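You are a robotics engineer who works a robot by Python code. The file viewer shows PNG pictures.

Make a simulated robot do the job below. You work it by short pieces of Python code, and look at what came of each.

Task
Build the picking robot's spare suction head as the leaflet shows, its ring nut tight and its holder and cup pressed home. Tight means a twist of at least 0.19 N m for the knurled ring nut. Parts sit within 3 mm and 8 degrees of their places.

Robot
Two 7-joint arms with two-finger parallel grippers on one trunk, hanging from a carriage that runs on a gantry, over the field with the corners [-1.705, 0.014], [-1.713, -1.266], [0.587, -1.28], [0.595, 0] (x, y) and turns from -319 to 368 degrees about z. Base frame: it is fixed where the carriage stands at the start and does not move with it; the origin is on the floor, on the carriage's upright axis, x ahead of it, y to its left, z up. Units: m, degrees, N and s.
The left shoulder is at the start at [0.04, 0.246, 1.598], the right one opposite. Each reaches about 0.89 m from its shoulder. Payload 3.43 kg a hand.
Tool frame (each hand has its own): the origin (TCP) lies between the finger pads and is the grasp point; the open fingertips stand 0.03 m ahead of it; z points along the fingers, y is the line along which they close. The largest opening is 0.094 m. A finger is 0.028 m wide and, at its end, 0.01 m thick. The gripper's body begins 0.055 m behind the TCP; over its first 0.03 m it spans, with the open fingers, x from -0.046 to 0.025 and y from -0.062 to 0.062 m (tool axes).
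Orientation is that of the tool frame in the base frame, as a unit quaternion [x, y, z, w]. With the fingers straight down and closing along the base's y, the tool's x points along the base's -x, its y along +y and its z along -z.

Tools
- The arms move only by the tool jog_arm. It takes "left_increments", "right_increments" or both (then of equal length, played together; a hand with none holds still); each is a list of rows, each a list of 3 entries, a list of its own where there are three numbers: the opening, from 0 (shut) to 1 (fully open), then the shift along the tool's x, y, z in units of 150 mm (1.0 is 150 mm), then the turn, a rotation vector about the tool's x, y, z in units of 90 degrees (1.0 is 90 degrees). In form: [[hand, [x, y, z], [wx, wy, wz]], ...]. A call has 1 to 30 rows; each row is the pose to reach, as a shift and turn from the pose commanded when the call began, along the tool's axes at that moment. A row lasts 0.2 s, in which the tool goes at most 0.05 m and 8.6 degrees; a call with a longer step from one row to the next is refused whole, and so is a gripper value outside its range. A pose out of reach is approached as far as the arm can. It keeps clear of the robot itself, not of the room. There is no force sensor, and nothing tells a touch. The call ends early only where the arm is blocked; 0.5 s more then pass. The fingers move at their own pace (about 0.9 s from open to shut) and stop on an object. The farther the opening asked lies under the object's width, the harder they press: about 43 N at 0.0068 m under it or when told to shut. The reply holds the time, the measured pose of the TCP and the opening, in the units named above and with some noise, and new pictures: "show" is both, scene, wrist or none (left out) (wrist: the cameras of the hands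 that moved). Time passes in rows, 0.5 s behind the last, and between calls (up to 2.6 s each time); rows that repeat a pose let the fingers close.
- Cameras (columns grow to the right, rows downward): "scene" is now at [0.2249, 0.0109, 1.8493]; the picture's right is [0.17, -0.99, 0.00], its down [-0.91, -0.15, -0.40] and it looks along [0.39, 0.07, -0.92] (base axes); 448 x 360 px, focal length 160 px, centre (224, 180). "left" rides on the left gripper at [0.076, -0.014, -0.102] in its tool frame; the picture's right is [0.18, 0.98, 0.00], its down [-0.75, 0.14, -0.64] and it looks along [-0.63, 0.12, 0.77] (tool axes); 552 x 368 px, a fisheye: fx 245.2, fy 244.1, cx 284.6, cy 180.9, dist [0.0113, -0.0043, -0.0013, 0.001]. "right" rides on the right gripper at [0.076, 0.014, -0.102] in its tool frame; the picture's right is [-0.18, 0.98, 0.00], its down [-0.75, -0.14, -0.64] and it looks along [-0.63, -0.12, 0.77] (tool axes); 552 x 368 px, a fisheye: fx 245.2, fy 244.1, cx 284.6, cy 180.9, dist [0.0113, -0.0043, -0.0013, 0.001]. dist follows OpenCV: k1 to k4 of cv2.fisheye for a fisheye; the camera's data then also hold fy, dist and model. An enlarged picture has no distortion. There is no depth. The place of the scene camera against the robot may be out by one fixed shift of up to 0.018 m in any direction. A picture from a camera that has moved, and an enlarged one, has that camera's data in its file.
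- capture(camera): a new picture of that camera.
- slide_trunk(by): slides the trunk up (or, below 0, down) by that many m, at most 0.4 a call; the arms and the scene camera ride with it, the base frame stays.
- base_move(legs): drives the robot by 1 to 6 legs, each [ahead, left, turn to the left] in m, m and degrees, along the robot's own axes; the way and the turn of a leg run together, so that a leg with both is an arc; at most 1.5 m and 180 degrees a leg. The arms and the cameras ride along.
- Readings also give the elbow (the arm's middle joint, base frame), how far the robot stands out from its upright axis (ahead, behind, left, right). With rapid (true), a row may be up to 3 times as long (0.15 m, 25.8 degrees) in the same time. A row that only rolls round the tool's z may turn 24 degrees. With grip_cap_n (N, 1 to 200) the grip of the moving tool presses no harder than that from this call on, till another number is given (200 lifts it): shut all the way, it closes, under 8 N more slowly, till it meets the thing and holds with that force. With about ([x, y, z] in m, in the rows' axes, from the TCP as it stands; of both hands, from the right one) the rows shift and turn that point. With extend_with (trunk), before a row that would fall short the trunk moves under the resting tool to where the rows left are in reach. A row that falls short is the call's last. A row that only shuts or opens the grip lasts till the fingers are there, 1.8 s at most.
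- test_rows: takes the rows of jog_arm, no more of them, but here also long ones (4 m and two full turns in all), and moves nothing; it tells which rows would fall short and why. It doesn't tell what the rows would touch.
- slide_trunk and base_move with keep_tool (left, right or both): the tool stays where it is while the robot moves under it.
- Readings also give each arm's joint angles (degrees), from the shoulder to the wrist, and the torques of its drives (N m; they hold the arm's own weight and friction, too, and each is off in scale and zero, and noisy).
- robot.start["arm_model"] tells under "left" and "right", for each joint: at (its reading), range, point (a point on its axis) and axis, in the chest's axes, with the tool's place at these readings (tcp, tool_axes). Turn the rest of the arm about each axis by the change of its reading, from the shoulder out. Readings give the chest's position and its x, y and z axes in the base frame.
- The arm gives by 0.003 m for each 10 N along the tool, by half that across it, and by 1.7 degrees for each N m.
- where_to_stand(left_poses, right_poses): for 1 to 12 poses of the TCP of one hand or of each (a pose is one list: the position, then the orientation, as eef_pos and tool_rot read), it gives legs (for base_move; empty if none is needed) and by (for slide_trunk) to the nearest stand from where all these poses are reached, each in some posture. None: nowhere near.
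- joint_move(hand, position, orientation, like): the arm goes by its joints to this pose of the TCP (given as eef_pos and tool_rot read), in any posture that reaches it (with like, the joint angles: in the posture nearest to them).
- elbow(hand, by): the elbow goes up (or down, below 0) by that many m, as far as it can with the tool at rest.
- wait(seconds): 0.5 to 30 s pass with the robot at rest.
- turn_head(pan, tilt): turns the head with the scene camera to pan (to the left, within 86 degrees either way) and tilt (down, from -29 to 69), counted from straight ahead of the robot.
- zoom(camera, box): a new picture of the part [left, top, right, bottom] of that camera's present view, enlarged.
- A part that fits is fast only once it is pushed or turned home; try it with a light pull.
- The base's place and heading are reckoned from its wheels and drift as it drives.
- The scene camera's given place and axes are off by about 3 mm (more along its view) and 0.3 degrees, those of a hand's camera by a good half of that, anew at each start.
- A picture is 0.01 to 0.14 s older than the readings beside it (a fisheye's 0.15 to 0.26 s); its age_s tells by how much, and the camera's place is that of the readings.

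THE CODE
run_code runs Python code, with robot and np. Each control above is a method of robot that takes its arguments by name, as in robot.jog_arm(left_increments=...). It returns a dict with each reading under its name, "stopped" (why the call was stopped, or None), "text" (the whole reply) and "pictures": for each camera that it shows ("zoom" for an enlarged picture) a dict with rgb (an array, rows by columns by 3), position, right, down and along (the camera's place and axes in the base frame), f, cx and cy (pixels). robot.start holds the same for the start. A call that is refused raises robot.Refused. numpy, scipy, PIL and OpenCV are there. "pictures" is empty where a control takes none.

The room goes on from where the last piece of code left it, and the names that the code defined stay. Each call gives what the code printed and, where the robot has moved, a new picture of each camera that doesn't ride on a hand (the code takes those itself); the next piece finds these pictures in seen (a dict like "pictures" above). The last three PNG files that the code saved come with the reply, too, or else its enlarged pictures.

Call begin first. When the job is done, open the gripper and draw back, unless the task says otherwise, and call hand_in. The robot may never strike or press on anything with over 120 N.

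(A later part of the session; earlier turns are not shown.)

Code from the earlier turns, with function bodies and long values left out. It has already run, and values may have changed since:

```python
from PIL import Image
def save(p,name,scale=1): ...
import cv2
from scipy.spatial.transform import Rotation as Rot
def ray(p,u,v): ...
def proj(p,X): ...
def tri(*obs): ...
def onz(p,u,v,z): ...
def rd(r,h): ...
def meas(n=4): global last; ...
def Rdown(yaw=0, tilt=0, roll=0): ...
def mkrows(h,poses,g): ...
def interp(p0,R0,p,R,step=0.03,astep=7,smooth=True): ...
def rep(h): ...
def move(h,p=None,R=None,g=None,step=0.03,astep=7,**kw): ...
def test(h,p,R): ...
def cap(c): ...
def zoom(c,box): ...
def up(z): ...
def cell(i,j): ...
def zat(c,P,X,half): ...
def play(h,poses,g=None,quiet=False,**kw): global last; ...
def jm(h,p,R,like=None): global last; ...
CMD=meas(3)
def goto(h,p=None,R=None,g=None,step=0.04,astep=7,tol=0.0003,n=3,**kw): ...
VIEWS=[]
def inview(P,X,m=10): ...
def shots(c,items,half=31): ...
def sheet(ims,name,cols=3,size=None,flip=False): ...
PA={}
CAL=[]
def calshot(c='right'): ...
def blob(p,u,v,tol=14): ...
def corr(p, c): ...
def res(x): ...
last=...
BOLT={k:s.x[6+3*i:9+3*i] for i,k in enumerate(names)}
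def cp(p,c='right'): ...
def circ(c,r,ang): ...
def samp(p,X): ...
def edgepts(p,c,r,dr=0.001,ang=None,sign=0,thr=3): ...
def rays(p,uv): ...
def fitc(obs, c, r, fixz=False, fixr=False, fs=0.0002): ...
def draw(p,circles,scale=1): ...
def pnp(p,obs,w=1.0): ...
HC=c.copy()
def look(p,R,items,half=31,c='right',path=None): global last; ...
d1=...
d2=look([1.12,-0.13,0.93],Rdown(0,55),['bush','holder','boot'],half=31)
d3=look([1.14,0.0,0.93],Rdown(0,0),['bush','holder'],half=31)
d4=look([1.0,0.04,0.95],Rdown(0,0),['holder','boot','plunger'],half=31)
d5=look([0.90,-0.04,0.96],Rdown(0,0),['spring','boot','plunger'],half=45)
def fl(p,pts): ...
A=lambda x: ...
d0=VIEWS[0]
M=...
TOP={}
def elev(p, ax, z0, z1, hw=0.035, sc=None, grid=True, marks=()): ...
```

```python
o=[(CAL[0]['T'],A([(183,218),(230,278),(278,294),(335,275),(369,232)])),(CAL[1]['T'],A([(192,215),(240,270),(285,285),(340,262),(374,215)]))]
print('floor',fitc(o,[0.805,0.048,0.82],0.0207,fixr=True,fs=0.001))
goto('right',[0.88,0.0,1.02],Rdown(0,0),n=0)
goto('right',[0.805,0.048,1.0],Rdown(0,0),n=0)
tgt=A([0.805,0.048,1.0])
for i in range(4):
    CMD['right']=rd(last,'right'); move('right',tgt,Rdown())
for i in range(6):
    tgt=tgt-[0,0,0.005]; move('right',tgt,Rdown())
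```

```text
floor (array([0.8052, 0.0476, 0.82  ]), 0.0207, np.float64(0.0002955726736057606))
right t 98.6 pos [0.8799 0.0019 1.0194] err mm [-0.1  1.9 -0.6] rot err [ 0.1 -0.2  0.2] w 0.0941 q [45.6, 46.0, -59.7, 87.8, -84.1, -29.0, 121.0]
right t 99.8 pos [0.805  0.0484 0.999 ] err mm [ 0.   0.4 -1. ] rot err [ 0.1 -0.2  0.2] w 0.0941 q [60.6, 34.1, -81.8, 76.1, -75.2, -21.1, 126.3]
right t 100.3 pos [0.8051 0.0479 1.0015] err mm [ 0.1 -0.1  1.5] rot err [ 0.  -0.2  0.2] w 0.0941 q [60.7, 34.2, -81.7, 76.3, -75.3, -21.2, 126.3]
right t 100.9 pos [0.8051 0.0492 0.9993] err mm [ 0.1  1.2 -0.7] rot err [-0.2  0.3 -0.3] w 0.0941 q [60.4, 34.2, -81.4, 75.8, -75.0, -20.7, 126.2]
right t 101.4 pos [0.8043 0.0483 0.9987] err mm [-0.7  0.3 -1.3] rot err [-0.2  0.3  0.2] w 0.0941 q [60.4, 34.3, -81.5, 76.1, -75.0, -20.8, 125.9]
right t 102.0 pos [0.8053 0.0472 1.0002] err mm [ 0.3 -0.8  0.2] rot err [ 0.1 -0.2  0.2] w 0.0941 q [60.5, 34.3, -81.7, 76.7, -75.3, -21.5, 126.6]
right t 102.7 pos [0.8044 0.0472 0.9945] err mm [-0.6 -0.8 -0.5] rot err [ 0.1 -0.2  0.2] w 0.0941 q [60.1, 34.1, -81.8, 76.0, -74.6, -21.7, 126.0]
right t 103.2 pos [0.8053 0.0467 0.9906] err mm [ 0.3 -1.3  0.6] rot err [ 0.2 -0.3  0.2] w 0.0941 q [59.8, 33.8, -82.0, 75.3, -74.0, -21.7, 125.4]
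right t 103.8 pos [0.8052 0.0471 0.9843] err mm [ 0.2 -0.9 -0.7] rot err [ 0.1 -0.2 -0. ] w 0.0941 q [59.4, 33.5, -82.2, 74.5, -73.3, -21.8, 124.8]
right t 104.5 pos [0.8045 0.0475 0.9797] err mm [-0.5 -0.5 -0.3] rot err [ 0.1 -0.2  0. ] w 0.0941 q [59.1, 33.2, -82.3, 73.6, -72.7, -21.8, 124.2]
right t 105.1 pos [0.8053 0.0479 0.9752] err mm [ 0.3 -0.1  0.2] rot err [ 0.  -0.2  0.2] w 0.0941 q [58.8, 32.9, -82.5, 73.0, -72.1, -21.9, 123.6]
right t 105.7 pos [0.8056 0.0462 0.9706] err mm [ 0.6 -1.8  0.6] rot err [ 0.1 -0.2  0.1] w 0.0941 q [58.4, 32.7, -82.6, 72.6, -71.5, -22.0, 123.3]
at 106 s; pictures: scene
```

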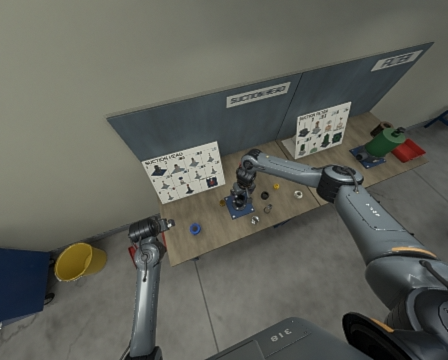

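```python
RH=0.02184
def rim(c='right',half=45):
    P=cap(c); z=cp(zat(c,P,HC,half),c); cc=HC.copy()
    for dr in (0.0015,0.0007,0.0005):
        uv=edgepts(z,cc,RH,dr,sign=1); cc,_,e=fitc([(z,uv)],cc,RH,fixr=True)
    return cc,e,z
for dp in [(0,0,0),(0,0,-0.003),(0,0,-0.003),(0,0,-0.003),(0.001,0,0),(0.001,0,0),(-0.001,0,0),(-0.001,0,0),(0,0.001,0),(0,0.001,0),(0,-0.001,0),(0,-0.001,0),(0,0,0),(0,0,0)]:
    tgt=tgt+A(dp); move('right',tgt,Rdown(),quiet=True)
    cc,e,z=rim(); pm=rd(last,'right')[0]
    # put the error in the plane of the rim
    o=A(z['position']); c2=o+(cc-o)*(HC[2]-o[2])/(cc[2]-o[2])
    print(A(dp)*1000,'read-cmd',np.round((pm-tgt)*1000,1),'seen-HC',np.round((c2-HC)*1000,2)[:2],np.round((cc-HC)[2]*1000,1),'true-cmd',np.round((pm-tgt-(c2-HC))*1000,2)[:2],round(e*1000,2))
```

```text
[0. 0. 0.] read-cmd [ 0.7 -1.8  0.6] seen-HC [ 0.76 -0.74] -5.4 true-cmd [-0.06 -1.06] 0.12
[ 0.  0. -3.] read-cmd [ 0.4 -0.2  2. ] seen-HC [ 0.5  -0.24] -1.3 true-cmd [-0.1   0.04] 0.07
[ 0.  0. -3.] read-cmd [-0.8 -0.3 -0.3] seen-HC [-0.01 -0.67] -6.2 true-cmd [-0.79  0.37] 0.12
[ 0.  0. -3.] read-cmd [-0.5 -1.  -1. ] seen-HC [ 0.04 -0.89] 3.7 true-cmd [-0.54 -0.11] 0.17
[1. 0. 0.] read-cmd [-1.6 -0.9 -0.9] seen-HC [ 0.14 -0.94] -0.1 true-cmd [-1.74  0.04] 0.08
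[1. 0. 0.] read-cmd [ 0.1 -1.1 -0.5] seen-HC [ 0.03 -0.22] 4.0 true-cmd [ 0.07 -0.88] 0.19
[-1.  0.  0.] read-cmd [ 0.2 -0.5  0.2] seen-HC [-0.23 -0.16] -6.3 true-cmd [ 0.43 -0.34] 0.14
[-1.  0.  0.] read-cmd [-0.8  1.   1.2] seen-HC [-0.42 -0.67] -6.5 true-cmd [-0.38  1.67] 0.13
[0. 1. 0.] read-cmd [-0.7  0.   1.3] seen-HC [ 0.08 -0.17] 5.0 true-cmd [-0.78  0.17] 0.18
[0. 1. 0.] read-cmd [ 1.1 -0.4 -0.5] seen-HC [ 0.66 -0.42] -6.0 true-cmd [0.44 0.02] 0.12
[ 0. -1.  0.] read-cmd [-1.2  0.4  0.1] seen-HC [-0.14 -0.  ] 5.7 true-cmd [-1.06  0.4 ] 0.17
[ 0. -1.  0.] read-cmd [0.7 0.8 0.6] seen-HC [ 0.01 -0.3 ] 3.9 true-cmd [0.69 1.1 ] 0.21
[0. 0. 0.] read-cmd [0.5 0.8 0.6] seen-HC [ 0.33 -0.24] -6.2 true-cmd [0.17 1.04] 0.14
[0. 0. 0.] read-cmd [0.4 0.8 0.6] seen-HC [ 0.41 -0.21] -6.0 true-cmd [-0.01  1.01] 0.13
at 112 s; pictures: scene, 299_zoom.png, 302_zoom.png, 305_zoom.png
```

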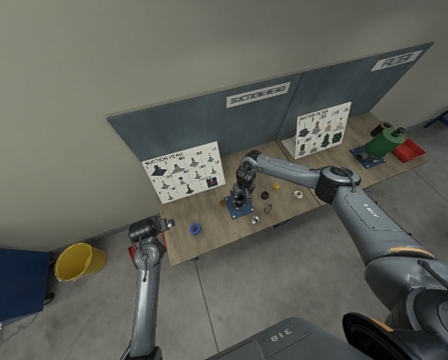

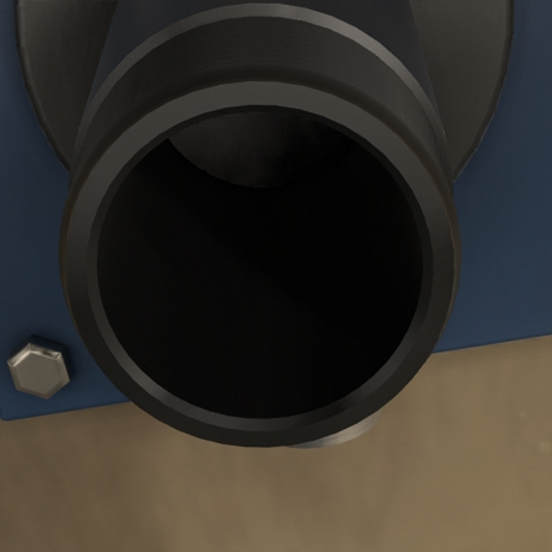

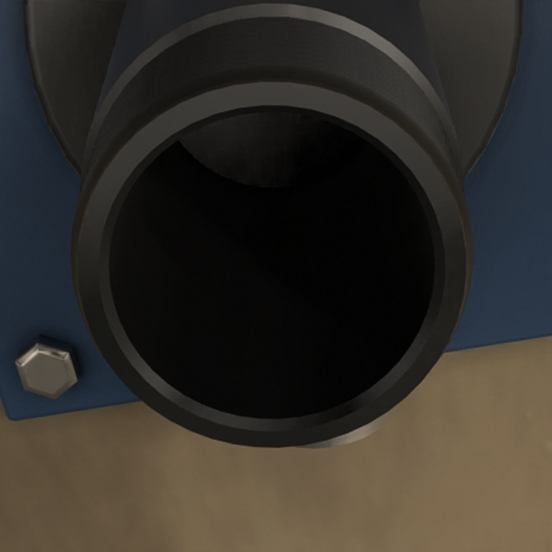

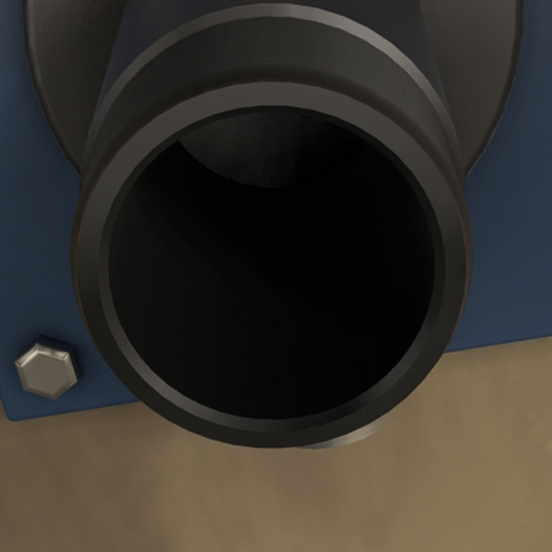

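```python
def e_(): return np.round((rd(last,'right')[0]-CMD['right'][0])*1000,1)
print('tiny steps')
for i in range(8):
    tgt=tgt-[0,0,0.0002]; move('right',tgt,Rdown(),quiet=True); print(e_(),last['right_joint angles'],last['chest position'])
print('back and forth')
for i in range(6):
    tgt=tgt+A([0,0,0.004*(-1)**i]); move('right',tgt,Rdown(),quiet=True); print(e_())
print('slow with hold')
for i in range(4):
    t2=tgt+A([0,0,0.004*(-1)**i]); play('right',interp(tgt,Rdown(),t2,Rdown(),0.0005)+[(t2,Rdown())]*5,quiet=True); tgt=t2; print(e_())
```

```text
tiny steps
[ 0.4  0.2 -1. ] [57.7, 32.0, -82.8, 70.6, -70.2, -22.0, 121.8] [0.5698, -0.45, 1.4845]
[ 0.3  0.3 -0.7] [57.7, 32.0, -82.8, 70.6, -70.2, -22.0, 121.8] [0.5698, -0.45, 1.4845]
[ 0.2  0.4 -0.5] [57.7, 32.0, -82.8, 70.6, -70.2, -22.0, 121.8] [0.5698, -0.45, 1.4845]
[0.3 2.3 1.8] [57.7, 31.9, -82.8, 70.3, -70.2, -21.9, 121.6] [0.5698, -0.45, 1.4845]
[1.2 1.5 0.7] [57.7, 31.8, -82.9, 70.2, -70.1, -21.9, 121.6] [0.5697, -0.45, 1.4845]
[1.2 1.  1.2] [57.7, 31.9, -82.8, 70.4, -70.1, -22.0, 121.7] [0.5698, -0.45, 1.4845]
[0.3 0.3 1. ] [57.7, 31.9, -82.8, 70.4, -70.1, -22.0, 121.7] [0.5698, -0.45, 1.4845]
[0.3 0.4 1.2] [57.7, 31.9, -82.8, 70.4, -70.1, -22.0, 121.7] [0.5698, -0.45, 1.4845]
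back and forth
[-2.2  1.   2.7]
[-1.1 -0.1  2. ]
[-1.4 -0.3  2.2]
[-0.9 -1.7  2.2]
[-0.3 -0.6  1.1]
[-0.7  0.1  2. ]
slow with hold
[-0.7  0.  -0.7]
[ 0.3 -0.9 -0.6]
[ 0.1  1.1 -0. ]
[ 1.3 -0.3  0.8]
at 129 s; pictures: scene
```

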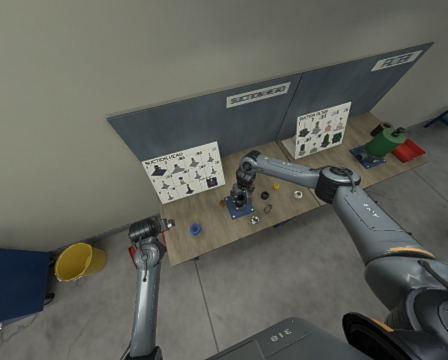

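```python
def slide(by,quiet=False,**kw):
    global last
    z0=last['chest position'][2] if 'chest position' in last else None
    r=robot.slide_trunk(by=float(by),**kw); last=r
    odd=[(k,r[k]) for k in r if 'reach' in k or 'short' in k or 'block' in k]
    if r['stopped'] or odd: print('SLIDE',r['stopped'],odd)
    for h in ('left','right'):
        if kw.get('keep_tool') not in (h,'both'): CMD[h]=(CMD[h][0]+[0,0,by],CMD[h][1])
    if not quiet: print('slide',by,'t',r['time'],'R',r['right_eef_pos'],'chest',r['chest position'],r['right_joint angles'])
    return r
print(last['right_eef_pos'],last['chest position'])
for by in (-0.002,-0.002,-0.005,-0.001,0.01,0.02,-0.02):
    slide(by)
    P=cap('right'); z=cp(zat('right',P,[0.805,0.048,0.80],75)); 
    obs=[]
    for k in 'ABCD':
        u,v=proj(z,BOLT[k])
        if 15<u<537 and 15<v<537:
            b=blob(z,u,v)
            if b and np.hypot(b[0]-u,b[1]-v)<8: obs.append((k,np.round((onz(z,b[0],b[1],BOLT[k][2])-BOLT[k])[:2]*1000,1)))
    print('   ',obs)
save(z,'a.png')
```

```text
[0.8063, 0.0477, 0.9602] [0.5709, -0.4491, 1.4843]
slide -0.002 t 129.8 R [0.8055, 0.0486, 0.9589] chest [0.5709, -0.4492, 1.4843] [57.9, 31.7, -83.8, 70.1, -69.4, -21.5, 121.7]
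    [('A', array([-1. ,  0.5])), ('B', array([-0.6,  0.2])), ('C', array([-0.7,  0.6])), ('D', array([-1.2,  0.6]))]
slide -0.002 t 130.6 R [0.8044, 0.0494, 0.9563] chest [0.5701, -0.4504, 1.4804] [58.1, 31.8, -83.9, 70.3, -69.5, -21.4, 121.9]
    [('A', array([1.1, 1.3])), ('B', array([0.7, 1. ])), ('C', array([0.5, 2.2])), ('D', array([1. , 2.3]))]
slide -0.005 t 131.2 R [0.8066, 0.0483, 0.9501] chest [0.5701, -0.4509, 1.4783] [57.8, 31.8, -84.0, 70.2, -69.2, -21.5, 121.7]
    [('A', array([ 1.2, -0.4])), ('B', array([ 1.8, -0.6])), ('C', array([ 1.5, -0.4])), ('D', array([ 1.1, -0.2]))]
slide -0.001 t 131.8 R [0.8064, 0.0481, 0.9484] chest [0.5696, -0.4502, 1.4754] [58.0, 32.0, -84.0, 70.6, -69.5, -21.5, 122.0]
    [('A', array([ 0.5, -1.1])), ('B', array([ 1. , -1.3])), ('C', array([ 0.9, -1. ])), ('D', array([ 0.4, -1.2]))]
slide 0.01 t 132.5 R [0.8055, 0.0475, 0.9589] chest [0.5693, -0.4507, 1.4826] [58.3, 32.0, -84.0, 70.7, -69.7, -21.3, 122.2]
    [('A', array([ 0.6, -1.7])), ('C', array([ 0.9, -1.8])), ('D', array([ 0.2, -1.7]))]
slide 0.02 t 133.4 R [0.8039, 0.048, 0.9797] chest [0.5696, -0.4503, 1.5031] [58.4, 32.0, -84.2, 70.8, -69.6, -21.2, 122.3]
    [('A', array([0.4, 0.6])), ('B', array([-0.1,  0.4])), ('C', array([-0.1,  1.5])), ('D', array([0.3, 1.4]))]
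slide -0.02 t 134.4 R [0.8045, 0.0491, 0.9599] chest [0.5705, -0.4495, 1.4862] [58.0, 31.8, -84.0, 70.2, -69.4, -21.4, 121.8]
    [('A', array([-0.6,  0.3])), ('B', array([-0.4,  0.2])), ('C', array([-0.4,  0.8])), ('D', array([-0.7,  0.6]))]
at 134 s; pictures: scene, a.png
```

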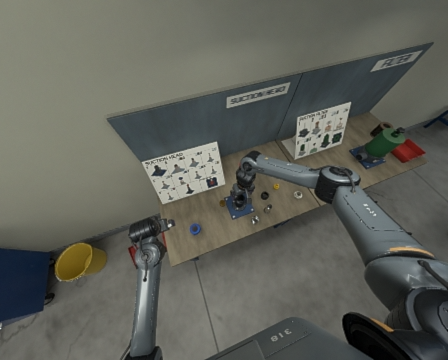

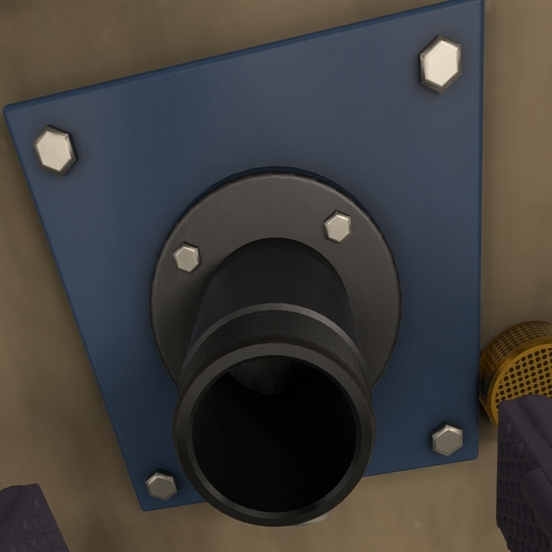

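```python
def camM(p): return Rot.from_matrix(np.array([p['right'],p['down'],p['along']],float).T)
mt=np.array([d['tcp'][1].inv().apply(A(d['P']['position'])-d['tcp'][0]) for d in CAL]); mr=Rot.concatenate([d['tcp'][1].inv()*camM(d['P']) for d in CAL])
print(np.round(mt*1000,1).T); print(np.round((mr.mean().inv()*mr).as_rotvec(degrees=True),2).T)
MOUNT={'right':(mt.mean(0),mr.mean())}
def atpose(p,pose,c='right'):
    q=dict(p); q['position']=pose[0]+pose[1].apply(MOUNT[c][0]); q['right'],q['down'],q['along']=(pose[1]*MOUNT[c][1]).as_matrix().T
    return cp(q,c)
def boltoff(z):
    o=[]
    for k in 'ABCDab':
        u,v=proj(z,BOLT[k])
        if 15<u<537 and 15<v<537:
            b=blob(z,u,v)
            if b and np.hypot(b[0]-u,b[1]-v)<10: o.append((onz(z,b[0],b[1],BOLT[k][2])-BOLT[k])[:2]*1000)
    return np.round(np.median(o,0),2),len(o)
tgt=CMD['right'][0].copy()
for dp in [(0,0,0),(0,0,0.003),(0,0,0.003),(0,0,0.003),(0.001,0,0),(0.001,0,0),(-0.001,0,0),(-0.001,0,0),(0,0.001,0),(0,0.001,0),(0,-0.001,0),(0,-0.001,0),(0,0,-0.003),(0,0,-0.003)]:
    tgt=tgt+A(dp); move('right',tgt,Rdown(),quiet=True)
    P=cap('right'); z=zat('right',P,[0.805,0.048,0.80],75)
    print(A(dp)*1000,'read-cmd',e_(),'by reading',boltoff(cp(z)),'by command',boltoff(atpose(z,CMD['right'])))
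save(z,'a.png')
```

```text
[[  76.2   77.    74.7   76.2   75.1   77.2   75.7   76.5   77.7   76.7   77.    75.9   76.1   77.8   77. ]
 [  14.1   14.    14.2   14.3   14.    15.5   13.1   12.9   12.4   13.8   11.9   14.2   15.2   14.9   14.4]
 [-103.  -100.9 -103.2 -102.8 -101.5 -102.5 -102.2 -102.8 -101.8 -102.4 -102.2 -103.1 -102.2 -101.3 -101.2]]
[[-0.01 -0.14  0.02  0.07 -0.03  0.    0.12 -0.1   0.04 -0.02  0.06  0.1  -0.06 -0.1   0.07]
 [ 0.05  0.11  0.16  0.18 -0.03 -0.19 -0.13  0.02 -0.17 -0.02  0.16 -0.08  0.02 -0.05 -0.04]
 [ 0.11 -0.05 -0.14  0.01 -0.08  0.12 -0.03 -0.03 -0.02  0.1  -0.07  0.08 -0.03  0.07 -0.04]]
[0. 0. 0.] read-cmd [-0.5  1.   0.4] by reading (array([-0.43, -0.07]), 6) by command (array([-1.09, -0.61]), 6)
[0. 0. 3.] read-cmd [ 0.   0.6 -0. ] by reading (array([1.16, 1.41]), 6) by command (array([-0.79,  0.49]), 6)
[0. 0. 3.] read-cmd [0.3 1.3 0.5] by reading (array([-0.3 ,  0.67]), 6) by command (array([-1.06,  0.07]), 6)
[0. 0. 3.] read-cmd [-0.7  1.1  1. ] by reading (array([1.24, 0.91]), 6) by command (array([-0.01,  0.17]), 6)
[1. 0. 0.] read-cmd [ 0.1  1.5 -0.7] by reading (array([0.62, 0.58]), 6) by command (array([-0.68, -0.64]), 6)
[1. 0. 0.] read-cmd [1.  0.3 1.8] by reading (array([2.56, 1.02]), 6) by command (array([ 0.02, -0.26]), 6)
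[-1.  0.  0.] read-cmd [1.9 0.3 1.8] by reading (array([0.92, 0.43]), 6) by command (array([-2.41, -1.09]), 6)
[-1.  0.  0.] read-cmd [-0.2 -0.1  0.2] by reading (array([-0.64, -1.42]), 6) by command (array([-2.9 , -1.03]), 3)
[0. 1. 0.] read-cmd [ 1.4 -0.6 -0.4] by reading (array([0.97, 1.39]), 6) by command (array([-2.09,  0.75]), 6)
[0. 1. 0.] read-cmd [0.8 1.  0.2] by reading (array([-0.87, -0.91]), 6) by command (array([-2.33,  0.86]), 6)
[ 0. -1.  0.] read-cmd [1.  2.  0.2] by reading (array([ 0.33, -1.21]), 6) by command (array([-1.26, -0.59]), 6)
[ 0. -1.  0.] read-cmd [ 0.4 -0.2  0.3] by reading (array([ 0.46, -0.39]), 6) by command (array([-1.13, -0.78]), 6)
[ 0.  0. -3.] read-cmd [-1.3 -0.2  0.3] by reading (array([ 0.63, -0.62]), 6) by command (array([-1.22, -0.47]), 6)
[ 0.  0. -3.] read-cmd [-0.2  0.4  0.6] by reading (array([ 0.1 , -2.13]), 5) by command (array([-1.17, -0.86]), 6)
at 141 s; pictures: scene, a.png
```

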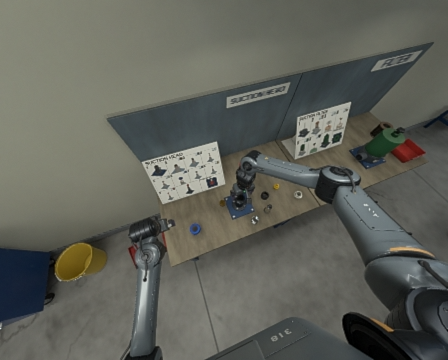

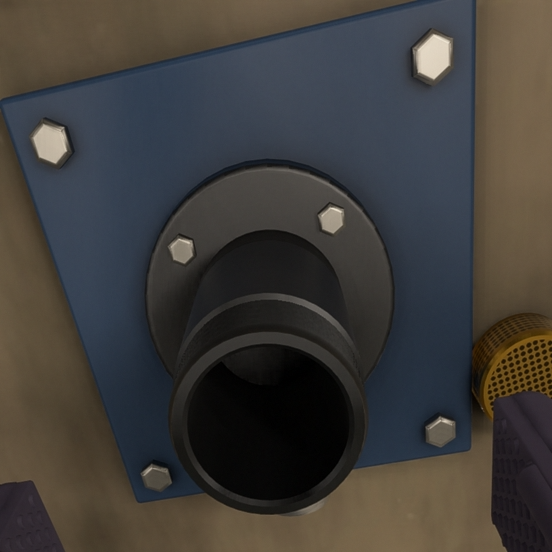

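```python
move('right',[0.805,0.04,1.04],Rdown(),quiet=True)
jm('right',[0.76,0.06,1.04],Rdown(-45),like=[15,10,-15,85,-25,-95,70])
slide(-0.075)
print(test('right',[0.711,0.093,0.90],Rdown(-90)))
move('right',[0.711,0.093,0.965],Rdown(-90),g=0.65)
print(test('right',[0.711,0.093,0.823],Rdown(-90)))
move('right',[0.711,0.093,0.88],Rdown(-90))
P=cap('right'); z=zat('right',P,TOP['filter'][0],40); save(P,'a.png',2); Image.fromarray(draw(cp(z),[TOP['filter']])).save('b.png')
```

```text
stopped None
right t 145.2 pos [0.7602 0.0588 1.0393] err mm [ 0.2 -1.2 -0.7] rot err [-0.2 -0.2  0.2] w 0.0941 q [15.8, -4.9, -1.7, 88.7, -16.8, -105.4, 63.0]
slide -0.075 t 146.7 R [0.7605, 0.0603, 0.9649] chest [0.5701, -0.4495, 1.4099] [15.7, -4.9, -1.9, 88.7, -16.3, -105.3, 62.7]
every row is in reach
right t 148.5 pos [0.7094 0.0935 0.9654] err mm [-1.6  0.5  0.4] rot err [-0.  -0.  -0.1] w 0.0609 q [22.3, -4.5, -13.9, 79.4, 6.1, -102.2, 97.6]
every row is in reach
right t 149.6 pos [0.7089 0.0942 0.881 ] err mm [-2.1  1.2  1. ] rot err [-0. -0. -0.] w 0.0609 q [22.4, -5.6, -12.8, 65.8, 6.6, -88.8, 96.3]
at 150 s; pictures: scene, a.png, b.png
```

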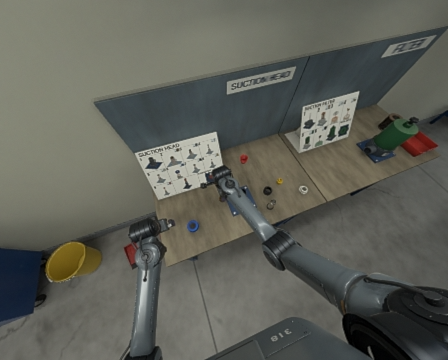

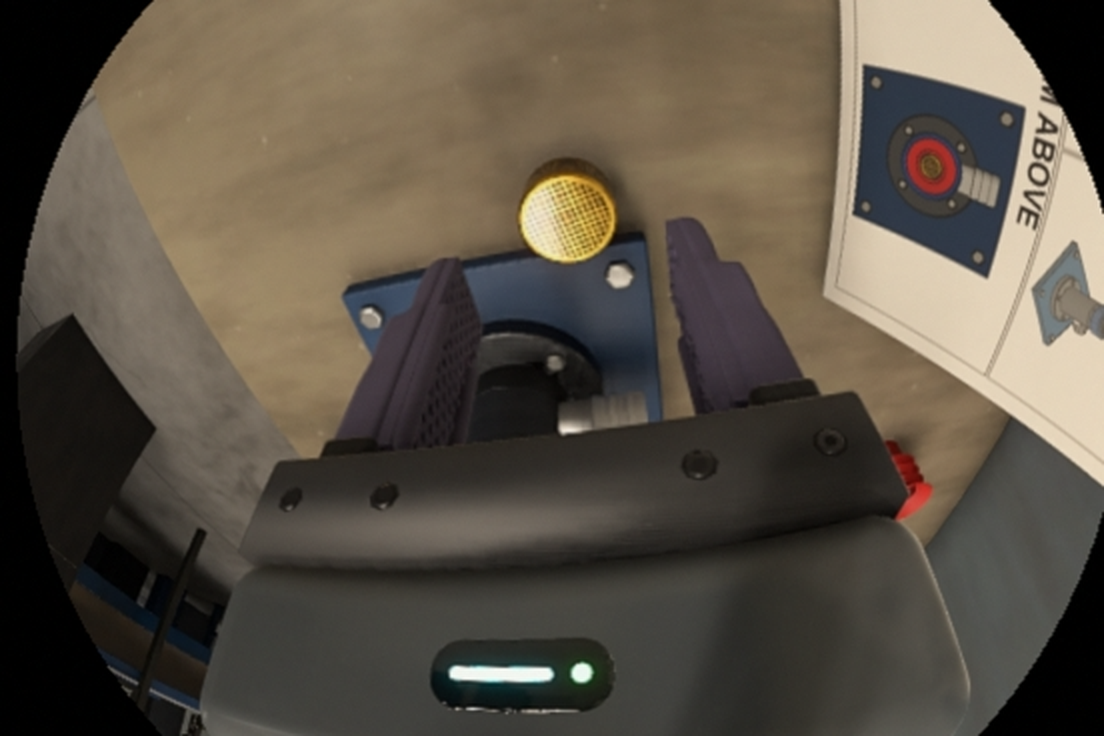

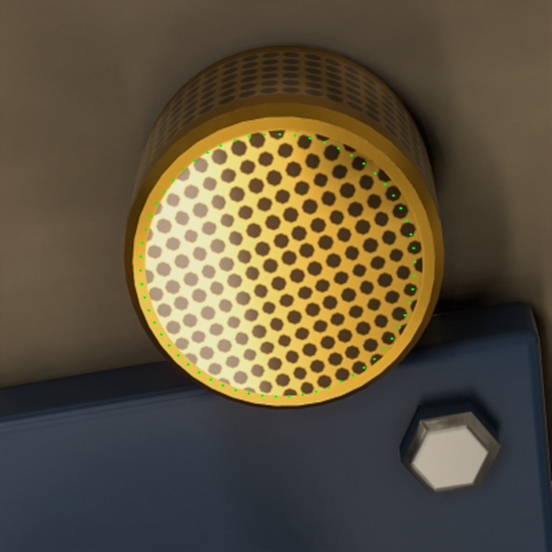

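```python
I0=(np.zeros(3),Rot.identity())
def tc(p,c='right'): return atpose(p,I0,c)
Pt=tc(P); w=last['right_grip_width']
zs=[]
for sgn in (-1,1):
    z=zat('right',Pt,[0,sgn*w/2,0.015],40); zt=tc(z)
    # resample on the pad plane
    xs=np.arange(-0.025,0.025,1e-4); zz=np.arange(-0.015,0.04,1e-4)
    X=np.stack(np.broadcast_arrays(xs[None,:],np.full((1,1),sgn*w/2),zz[:,None]),-1)
    im=np.nan_to_num(samp(zt,X)); im=(255*(im/255)**0.6).astype(np.uint8).copy()
    for x in np.arange(-0.02,0.021,0.005):
        for q in np.arange(-0.01,0.036,0.005): cv2.circle(im,(int(round((x+0.025)*1e4)),int(round((q+0.015)*1e4))),2,(255,0,255) if abs(x)<1e-6 or abs(q-0.03)<1e-6 else (0,255,0),-1)
    zs+=[z,im]
sheet(zs,'a.png',cols=2)
```

```text
at 150 s; pictures: a.png
```

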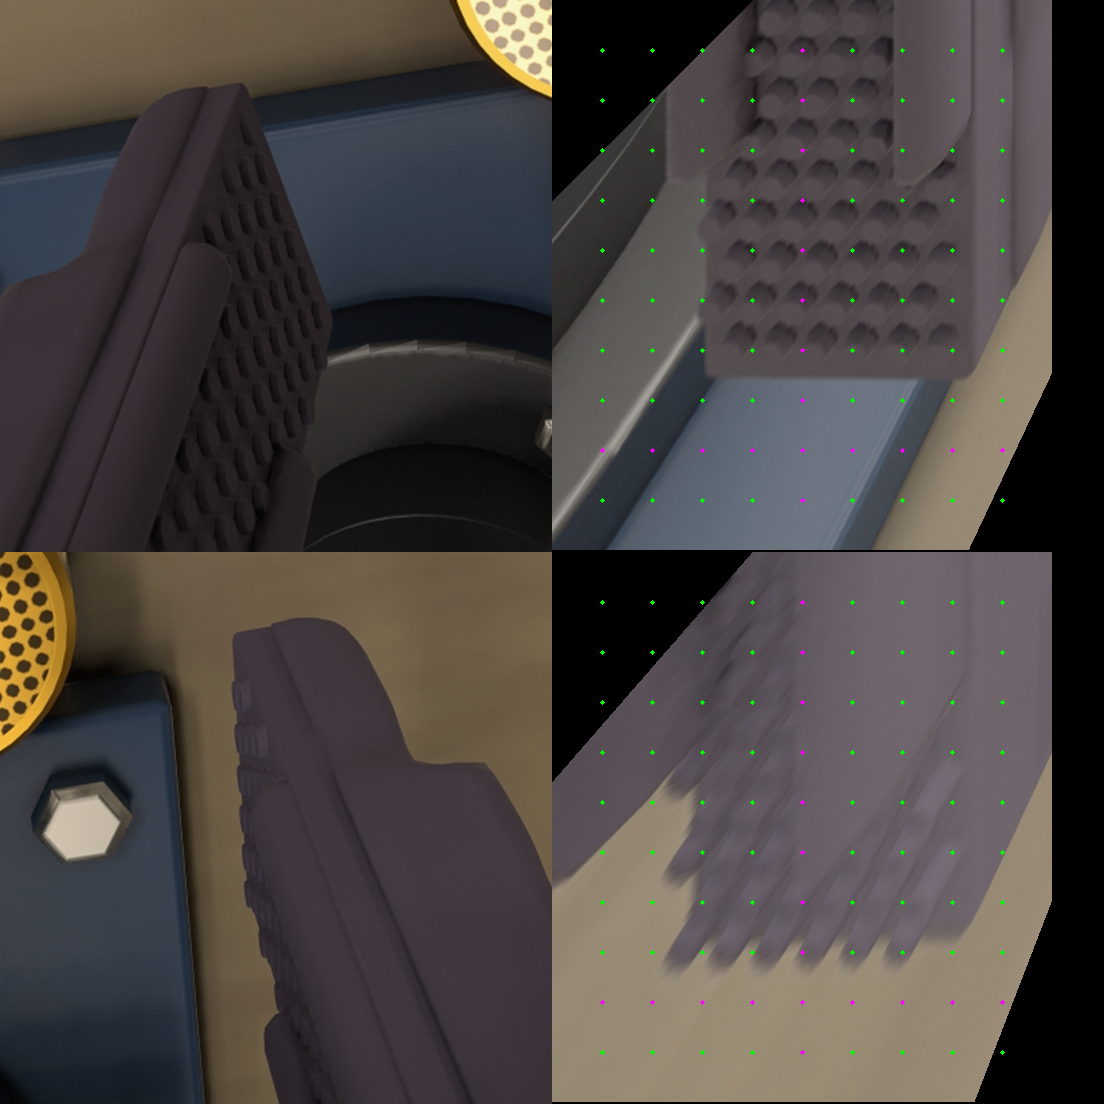

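```python
print(onz(tc(zs[0]),244,85,0.03),onz(tc(zs[0]),331,322,0.03),onz(tc(zs[2]),233,83,0.03))
def snap(X,half=40,c='right'):
    # enlarged picture around world point X, placed at the commanded pose
    P=atpose(cap(c),CMD[c],c) if c in MOUNT else cap(c)
    z=zat(c,P,X,half); return atpose(z,CMD[c],c) if c in MOUNT else z
def refit(z,c,r,drs=(0.0015,0.0007,0.0004),sign=0,ang=None,fixz=True,fixr=False):
    c=A(c)
    for dr in drs:
        uv=edgepts(z,c,r,dr,ang=ang,sign=sign); c,r,e=fitc([(z,uv)],c,r,fixz=fixz,fixr=fixr)
    return c,r,e
z=snap(TOP['filter'][0])
c,r_,e=fitc([(atpose(zoom('right',[0,0,552,368]) if False else z,CMD['right']),edgepts(z,TOP['filter'][0],0.0187,0.002,sign=-1))],TOP['filter'][0],0.0187,fixz=True); print(c,r_,e)
c,r_,e=refit(z,c,r_,(0.0006,0.0004),sign=-1); print(c,r_,e, 'in tool',CMD['right'][1].inv().apply(c-CMD['right'][0]))
Image.fromarray(draw(z,[(c,r_)],2)).save('a.png')
```

```text
[ 0.0132 -0.0331  0.03  ] [-0.0149 -0.0334  0.03  ] [0.0131 0.0313 0.03  ]
[0.7125 0.0917 0.8042] 0.018665901152542904 2.4762443834581288e-05
[0.7126 0.0917 0.8042] 0.018650793807613034 2.228141097982729e-05 in tool [-0.0016 -0.0013  0.0758]
at 150 s; pictures: a.png
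```

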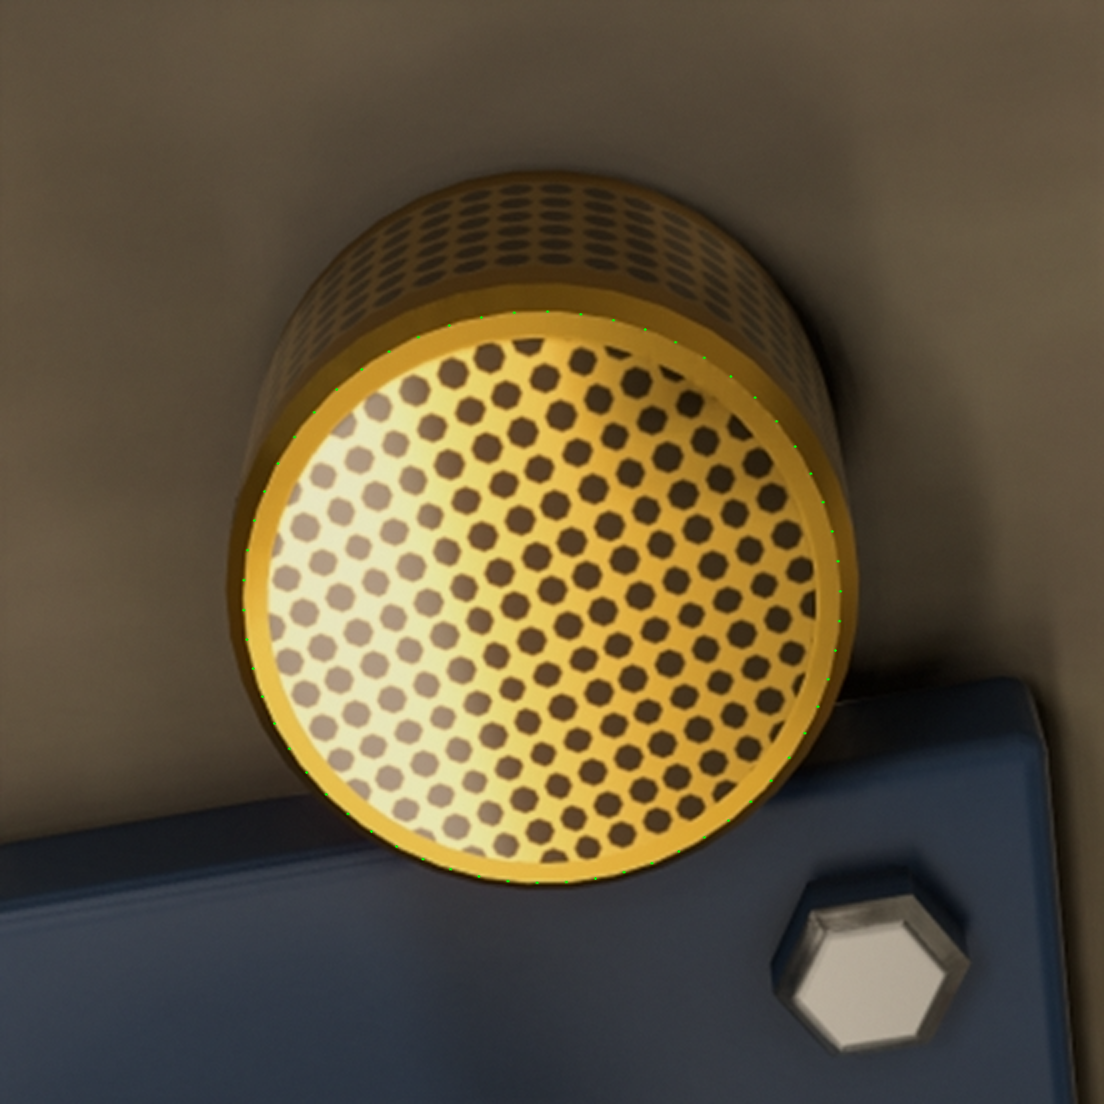

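```python
MOUNT['right']=(MOUNT['right'][0]+A([0.0009,0.0009,0]),MOUNT['right'][1])
move('right',[0.7115,0.0926,0.845],Rdown(-90),step=0.015)
move('right',[0.7115,0.0926,0.8225],Rdown(-90),step=0.008)
z=snap(TOP['filter'][0],50); c,r_,e=refit(z,[0.7117,0.0926,0.8042],0.01865,sign=-1); print(c,r_,e,'in tool',CMD['right'][1].inv().apply(c-CMD['right'][0]))
Image.fromarray(draw(z,[(c,r_)])).save('a.png')
```

```text
right t 150.7 pos [0.7099 0.0912 0.8466] err mm [-1.6 -1.4  1.6] rot err [-0. -0. -0.] w 0.0609 q [22.8, -6.0, -11.9, 59.3, 6.5, -82.8, 95.7]
right t 151.7 pos [0.7117 0.0928 0.8236] err mm [0.2 0.2 1.1] rot err [-0.   0.1 -0. ] w 0.0609 q [24.3, -6.5, -11.1, 53.3, 6.3, -78.3, 95.5]
[0.712  0.0929 0.8042] 0.01882434169998864 0.00016596288662145374 in tool [-0.0005  0.0003  0.0183]
at 152 s; pictures: scene, a.png
```

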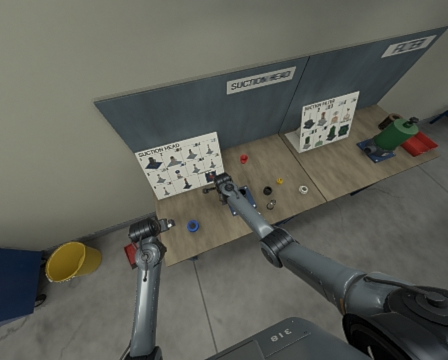

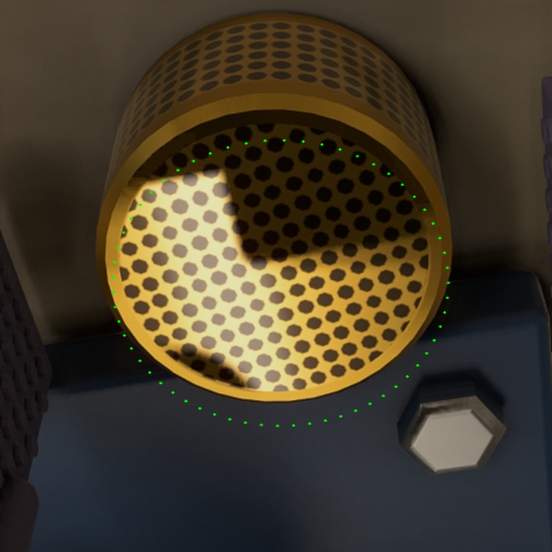

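```python
c,r_,e=fitc([(z,A([(106,265),(441,255),(272,109),(278,401)]))],[0.709,0.0926,0.8042],0.01865,fixz=True,fs=0.001); print(c,r_,e)
c,r_,e=refit(z,c,r_,(0.0005,0.0004)); print(c,r_,e,'in tool',CMD['right'][1].inv().apply(c-CMD['right'][0]))
c2,r2,e=refit(z,c,0.01865,(0.0004,),fixz=False,fixr=True); print(c2,r2,e,'in tool',CMD['right'][1].inv().apply(c2-CMD['right'][0]))
Image.fromarray(draw(z,[(c,r_)])).save('a.png')
b=blob(z,450,437); print(onz(z,b[0],b[1],BOLT['C'][2]),BOLT['C'])
```

```text
[0.7083 0.0928 0.8042] 0.018572384388368866 5.277288958728532e-05
[0.7084 0.0929 0.8042] 0.018603199621313432 1.993067919329669e-05 in tool [0.0031 0.0003 0.0183]
[0.7086 0.0928 0.8039] 0.01865 1.9163073421467683e-05 in tool [0.0029 0.0002 0.0186]
[0.743  0.1098 0.7969] [0.7443 0.11   0.7969]
at 152 s; pictures: a.png
```

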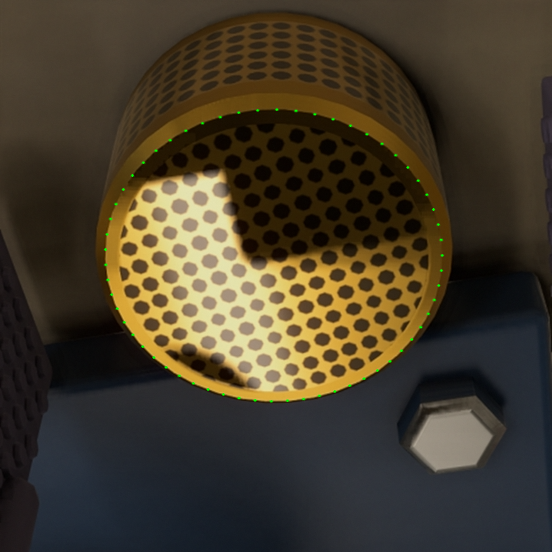

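```python
def tool(X,h='right'): return CMD[h][1].inv().apply(A(X)-CMD[h][0])
def world(X,h='right'): return CMD[h][1].apply(A(X))+CMD[h][0]
def nudge(d,h='right',step=0.01,**kw): return move(h,CMD[h][0]+A(d),None,step=step,quiet=True,**kw)
def findc(z,c,r,rng=0.005,sign=0,ang=None):
    # coarse search of a level circle of radius r at height c[2], then a fine fit
    ang=np.linspace(0,2*np.pi,72,endpoint=False) if ang is None else ang
    best=None
    gs=np.arange(-rng,rng+1e-9,0.00025); DX,DY=np.meshgrid(gs,gs); D=np.stack([DX.ravel(),DY.ravel(),0*DX.ravel()],-1)
    a=samp(z,circ(c,r+0.0003,ang)[None]+D[:,None]); b=samp(z,circ(c,r-0.0003,ang)[None]+D[:,None])
    g=np.linalg.norm(a-b,axis=2) if sign==0 else sign*(a-b).mean(2)
    sc=np.nan_to_num(np.clip(g,-25,25)).mean(1); i=np.argmax(sc)
    return refit(z,A(c)+D[i],r,(0.0005,0.0004),sign=sign,ang=ang)
for i in range(3):
    nudge([-0.0015,0,0]); z=snap(c,50); c,r_,e=findc(z,c,0.0186); print(CMD['right'][0],c,r_,e,'in tool',tool(c)*1000)
    if abs(tool(c)[0])<0.0008: break
def grip(g,h='right',cap_n=None,n=1):
    kw={} if cap_n is None else dict(grip_cap_n=cap_n)
    play(h,[CMD[h]]*n,g,quiet=True,**kw); print('grip',last[h+'_grip_width'],'t',last['time'])
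grip(0.0,cap_n=20,n=3)
z=snap(c,50); c,r_,e=findc(z,c,0.0186); print(c,r_,e,'in tool',tool(c)*1000)
Image.fromarray(draw(z,[(c,r_)])).save('a.png')
```

```text
[0.71   0.0926 0.8225] [0.7086 0.0924 0.8042] 0.018882631792579263 1.8511604572359758e-05 in tool [ 1.4079 -0.2389 18.3   ]
[0.7085 0.0926 0.8225] [0.7088 0.0929 0.8042] 0.01890956516848492 2.030093271700173e-05 in tool [-0.2871  0.2589 18.3   ]
grip 0.0381 t 155.1
[0.7106 0.0927 0.8042] 0.018903737410374585 2.9015655169609827e-05 in tool [-2.0595  0.057  18.3   ]
at 155 s; pictures: scene, a.png
```

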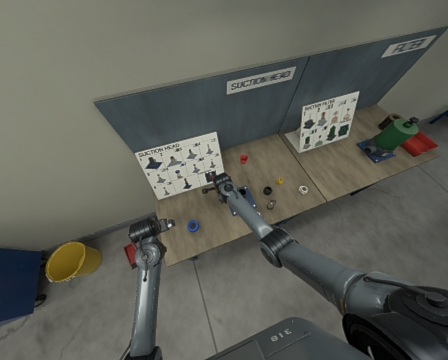

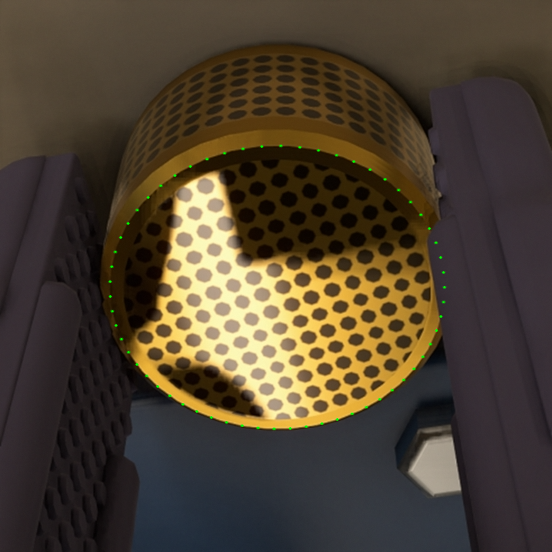

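```python
nudge([0,0,0.03]); nudge([0,0,0.07],step=0.025)
slide(0.075)
print(test('right',[0.805,0.048,0.985],Rdown(0)))
move('right',[0.805,0.048,0.985],Rdown(0))
z=snap(world([-0.002,0,0.0183]),50); c,r_,e=findc(z,world([-0.002,0,0.0183]),0.0189); print(c,r_,e,'in tool',tool(c)*1000, last['right_grip_width'])
Image.fromarray(draw(z,[(c,r_)])).save('a.png')
CMD['left']=rd(last,'left')
for tilt in (50,60):
  for yaw in (-90,-75): print(tilt,yaw,test('left',[0.64,0.04,0.97],Rdown(yaw,tilt)))
```

```text
slide 0.075 t 159.0 R [0.7088, 0.0912, 0.9978] chest [0.5689, -0.4508, 1.4838] [21.6, -4.7, -15.0, 73.9, 12.7, -95.8, 92.1]
every row is in reach
right t 162.0 pos [0.8047 0.048  0.9861] err mm [-0.3  0.   1.1] rot err [ 0.2  0.  -0. ] w 0.0 q [13.3, -2.8, 5.9, 83.9, -30.4, -97.9, 23.9]
[0.8072 0.0468 0.9667] 0.01885858983726851 0.0001279167992330084 in tool [ 1.1606 -2.2378 18.3   ] 0.0
50 -90 every row is in reach
50 -75 every row is in reach
60 -90 every row is in reach
60 -75 every row is in reach
at 162 s; pictures: scene, a.png
```

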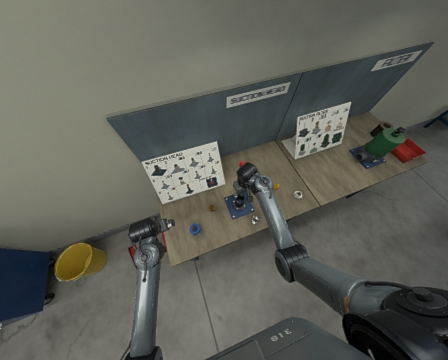

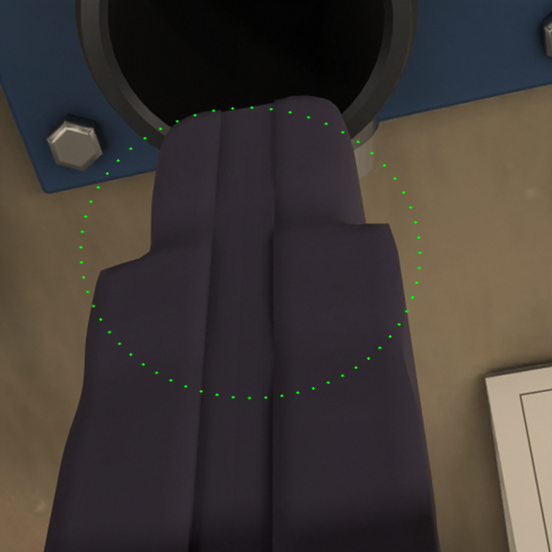

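```python
S=seen['scene']; X=onz(S,212,208,0.79); print(X)
save(zat('scene',S,X,30),'a.png',2)
P=cap('right'); save(P,'b.png',2); save(zat('right',P,X,35),'c.png')
```

```text
[0.6426 0.0949 0.79  ]
at 162 s; pictures: a.png, b.png, c.png
```

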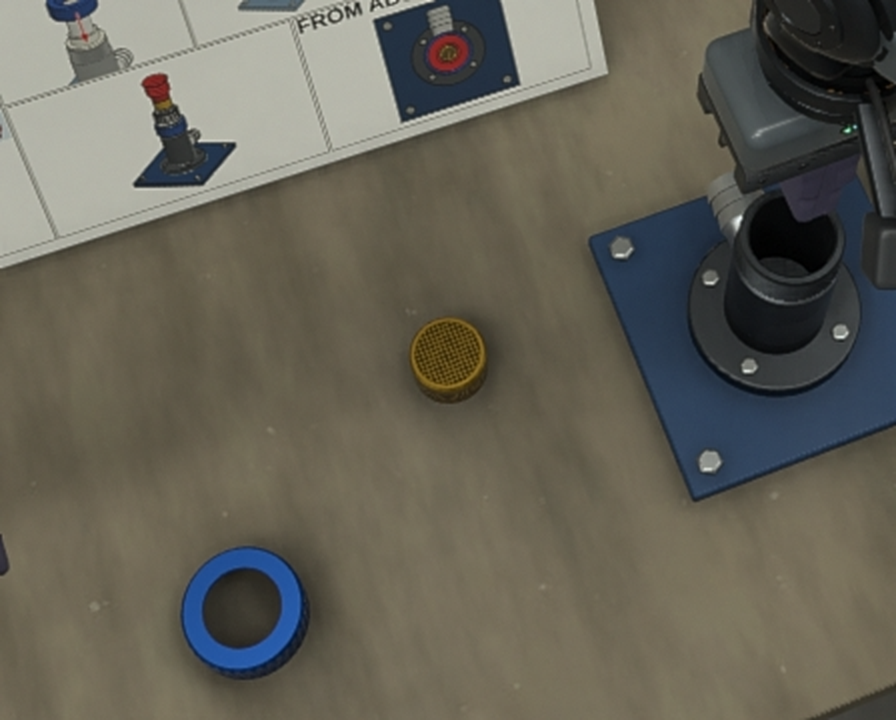

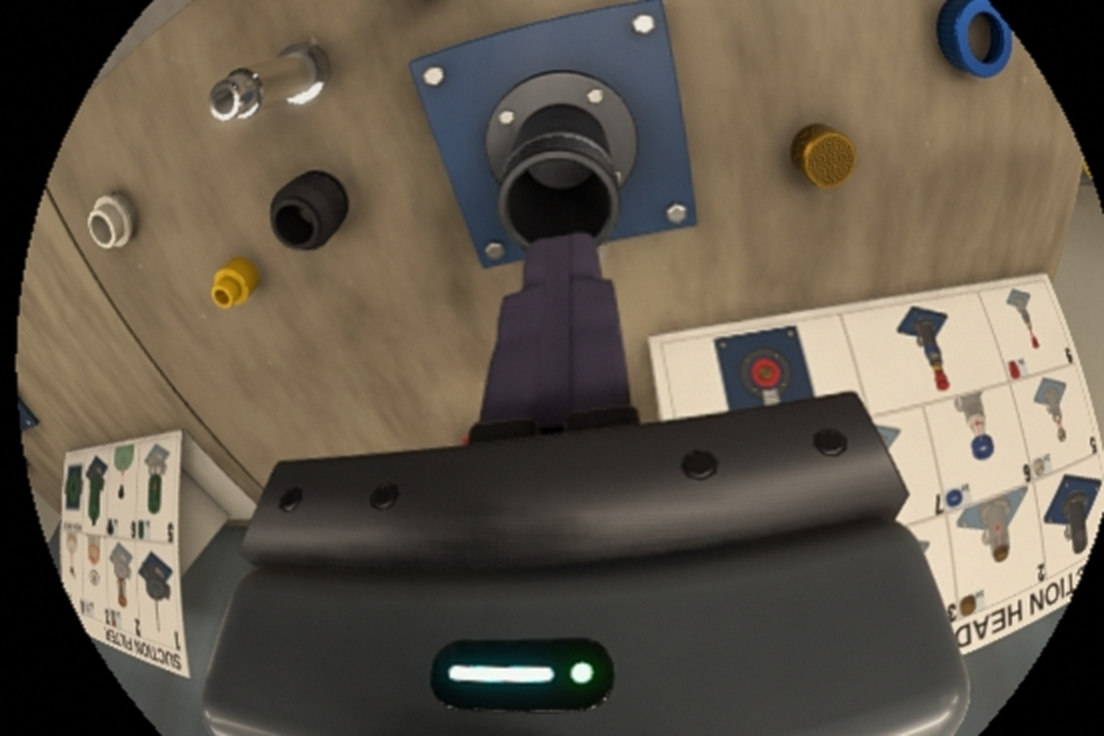

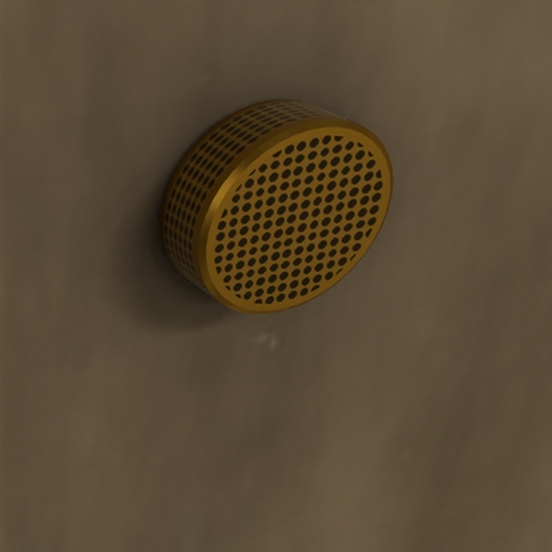

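```python
grip(0.65)
move('right',[0.66,0.07,1.0],Rdown(-30))
slide(-0.09)
move('right',[0.643,0.093,0.87],Rdown(-30))
z=snap([0.643,0.095,0.8042],45); c,r_,e=findc(z,[0.643,0.093,0.8042],0.01865,rng=0.01); print(c,r_,e,'in tool',tool(c)*1000)
Image.fromarray(draw(z,[(c,r_)])).save('a.png')
```

```text
grip 0.0615 t 163.2
right t 164.7 pos [0.6602 0.0717 1.0011] err mm [0.2 1.7 1.1] rot err [ 0.1  0.1 -0.4] w 0.0615 q [19.7, -7.0, -15.6, 75.9, -9.1, -96.9, 55.1]
slide -0.09 t 166.3 R [0.6591, 0.0722, 0.9106] chest [0.5705, -0.4505, 1.3946] [19.9, -7.3, -14.0, 75.6, -15.1, -96.8, 59.7]
right t 167.2 pos [0.6414 0.0966 0.8722] err mm [-1.6  3.6  2.2] rot err [-0.1  0.2 -0.1] w 0.0615 q [26.1, -8.0, -16.6, 60.6, -12.8, -87.8, 60.2]
[0.6405 0.0829 0.8042] 0.018768969182664626 0.00019616466631771322 in tool [ 9.9873 -2.8531 65.8   ]
at 167 s; pictures: scene, a.png
```

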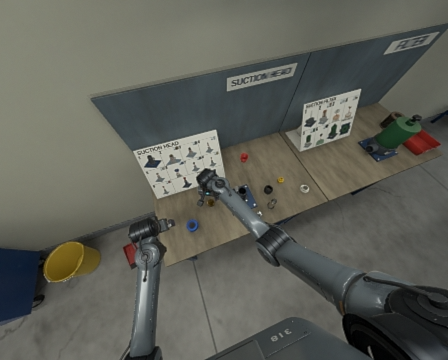

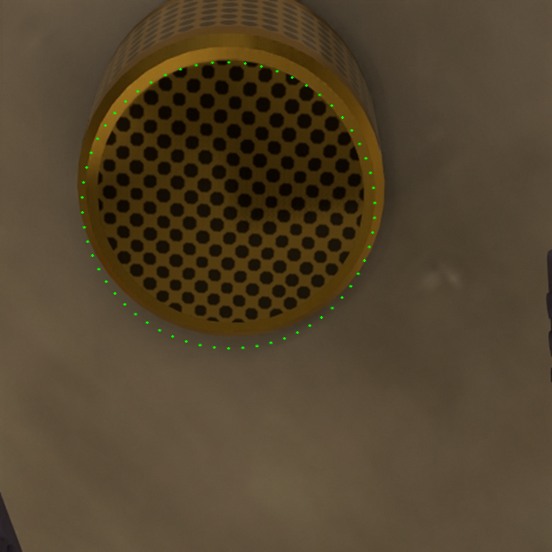

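```python
c,r_,e=findc(z,[0.639,0.081,0.8042],0.01865,rng=0.004); print(c,r_,e)
move('right',[c[0],c[1],0.85],Rdown(-30),step=0.015)
move('right',[c[0],c[1],0.818],Rdown(-30),step=0.008); last=robot.wait(seconds=1.0)
z=snap(c,50); c,r_,e=findc(z,c,0.01865); print(c,r_,e,'in tool',tool(c)*1000)
c2,_,e=refit(z,c,0.01865,(0.0004,),fixz=False,fixr=True); print(tool(c2)*1000,e)
Image.fromarray(draw(z,[(c,r_)])).save('a.png')
```

```text
[0.6392 0.0817 0.8042] 0.01871798604227703 0.00010753254477996466
right t 168.0 pos [0.6384 0.0834 0.852 ] err mm [-0.8  1.7  2. ] rot err [-0.   0.3 -0.3] w 0.0615 q [24.4, -7.5, -18.2, 59.9, -12.1, -85.2, 60.7]
right t 169.1 pos [0.6392 0.082  0.8178] err mm [-0.   0.3 -0.2] rot err [-0.1  0.1 -0.3] w 0.0615 q [25.9, -7.5, -19.3, 52.4, -10.9, -79.1, 60.2]
[0.6346 0.0785 0.8042] 0.018597188024238175 0.00021245161588253313 in tool [ 5.0686  2.417  13.8   ]
[ 5.2652  2.4511 13.599 ] 0.00017823598815095744
at 170 s; pictures: scene, a.png
```

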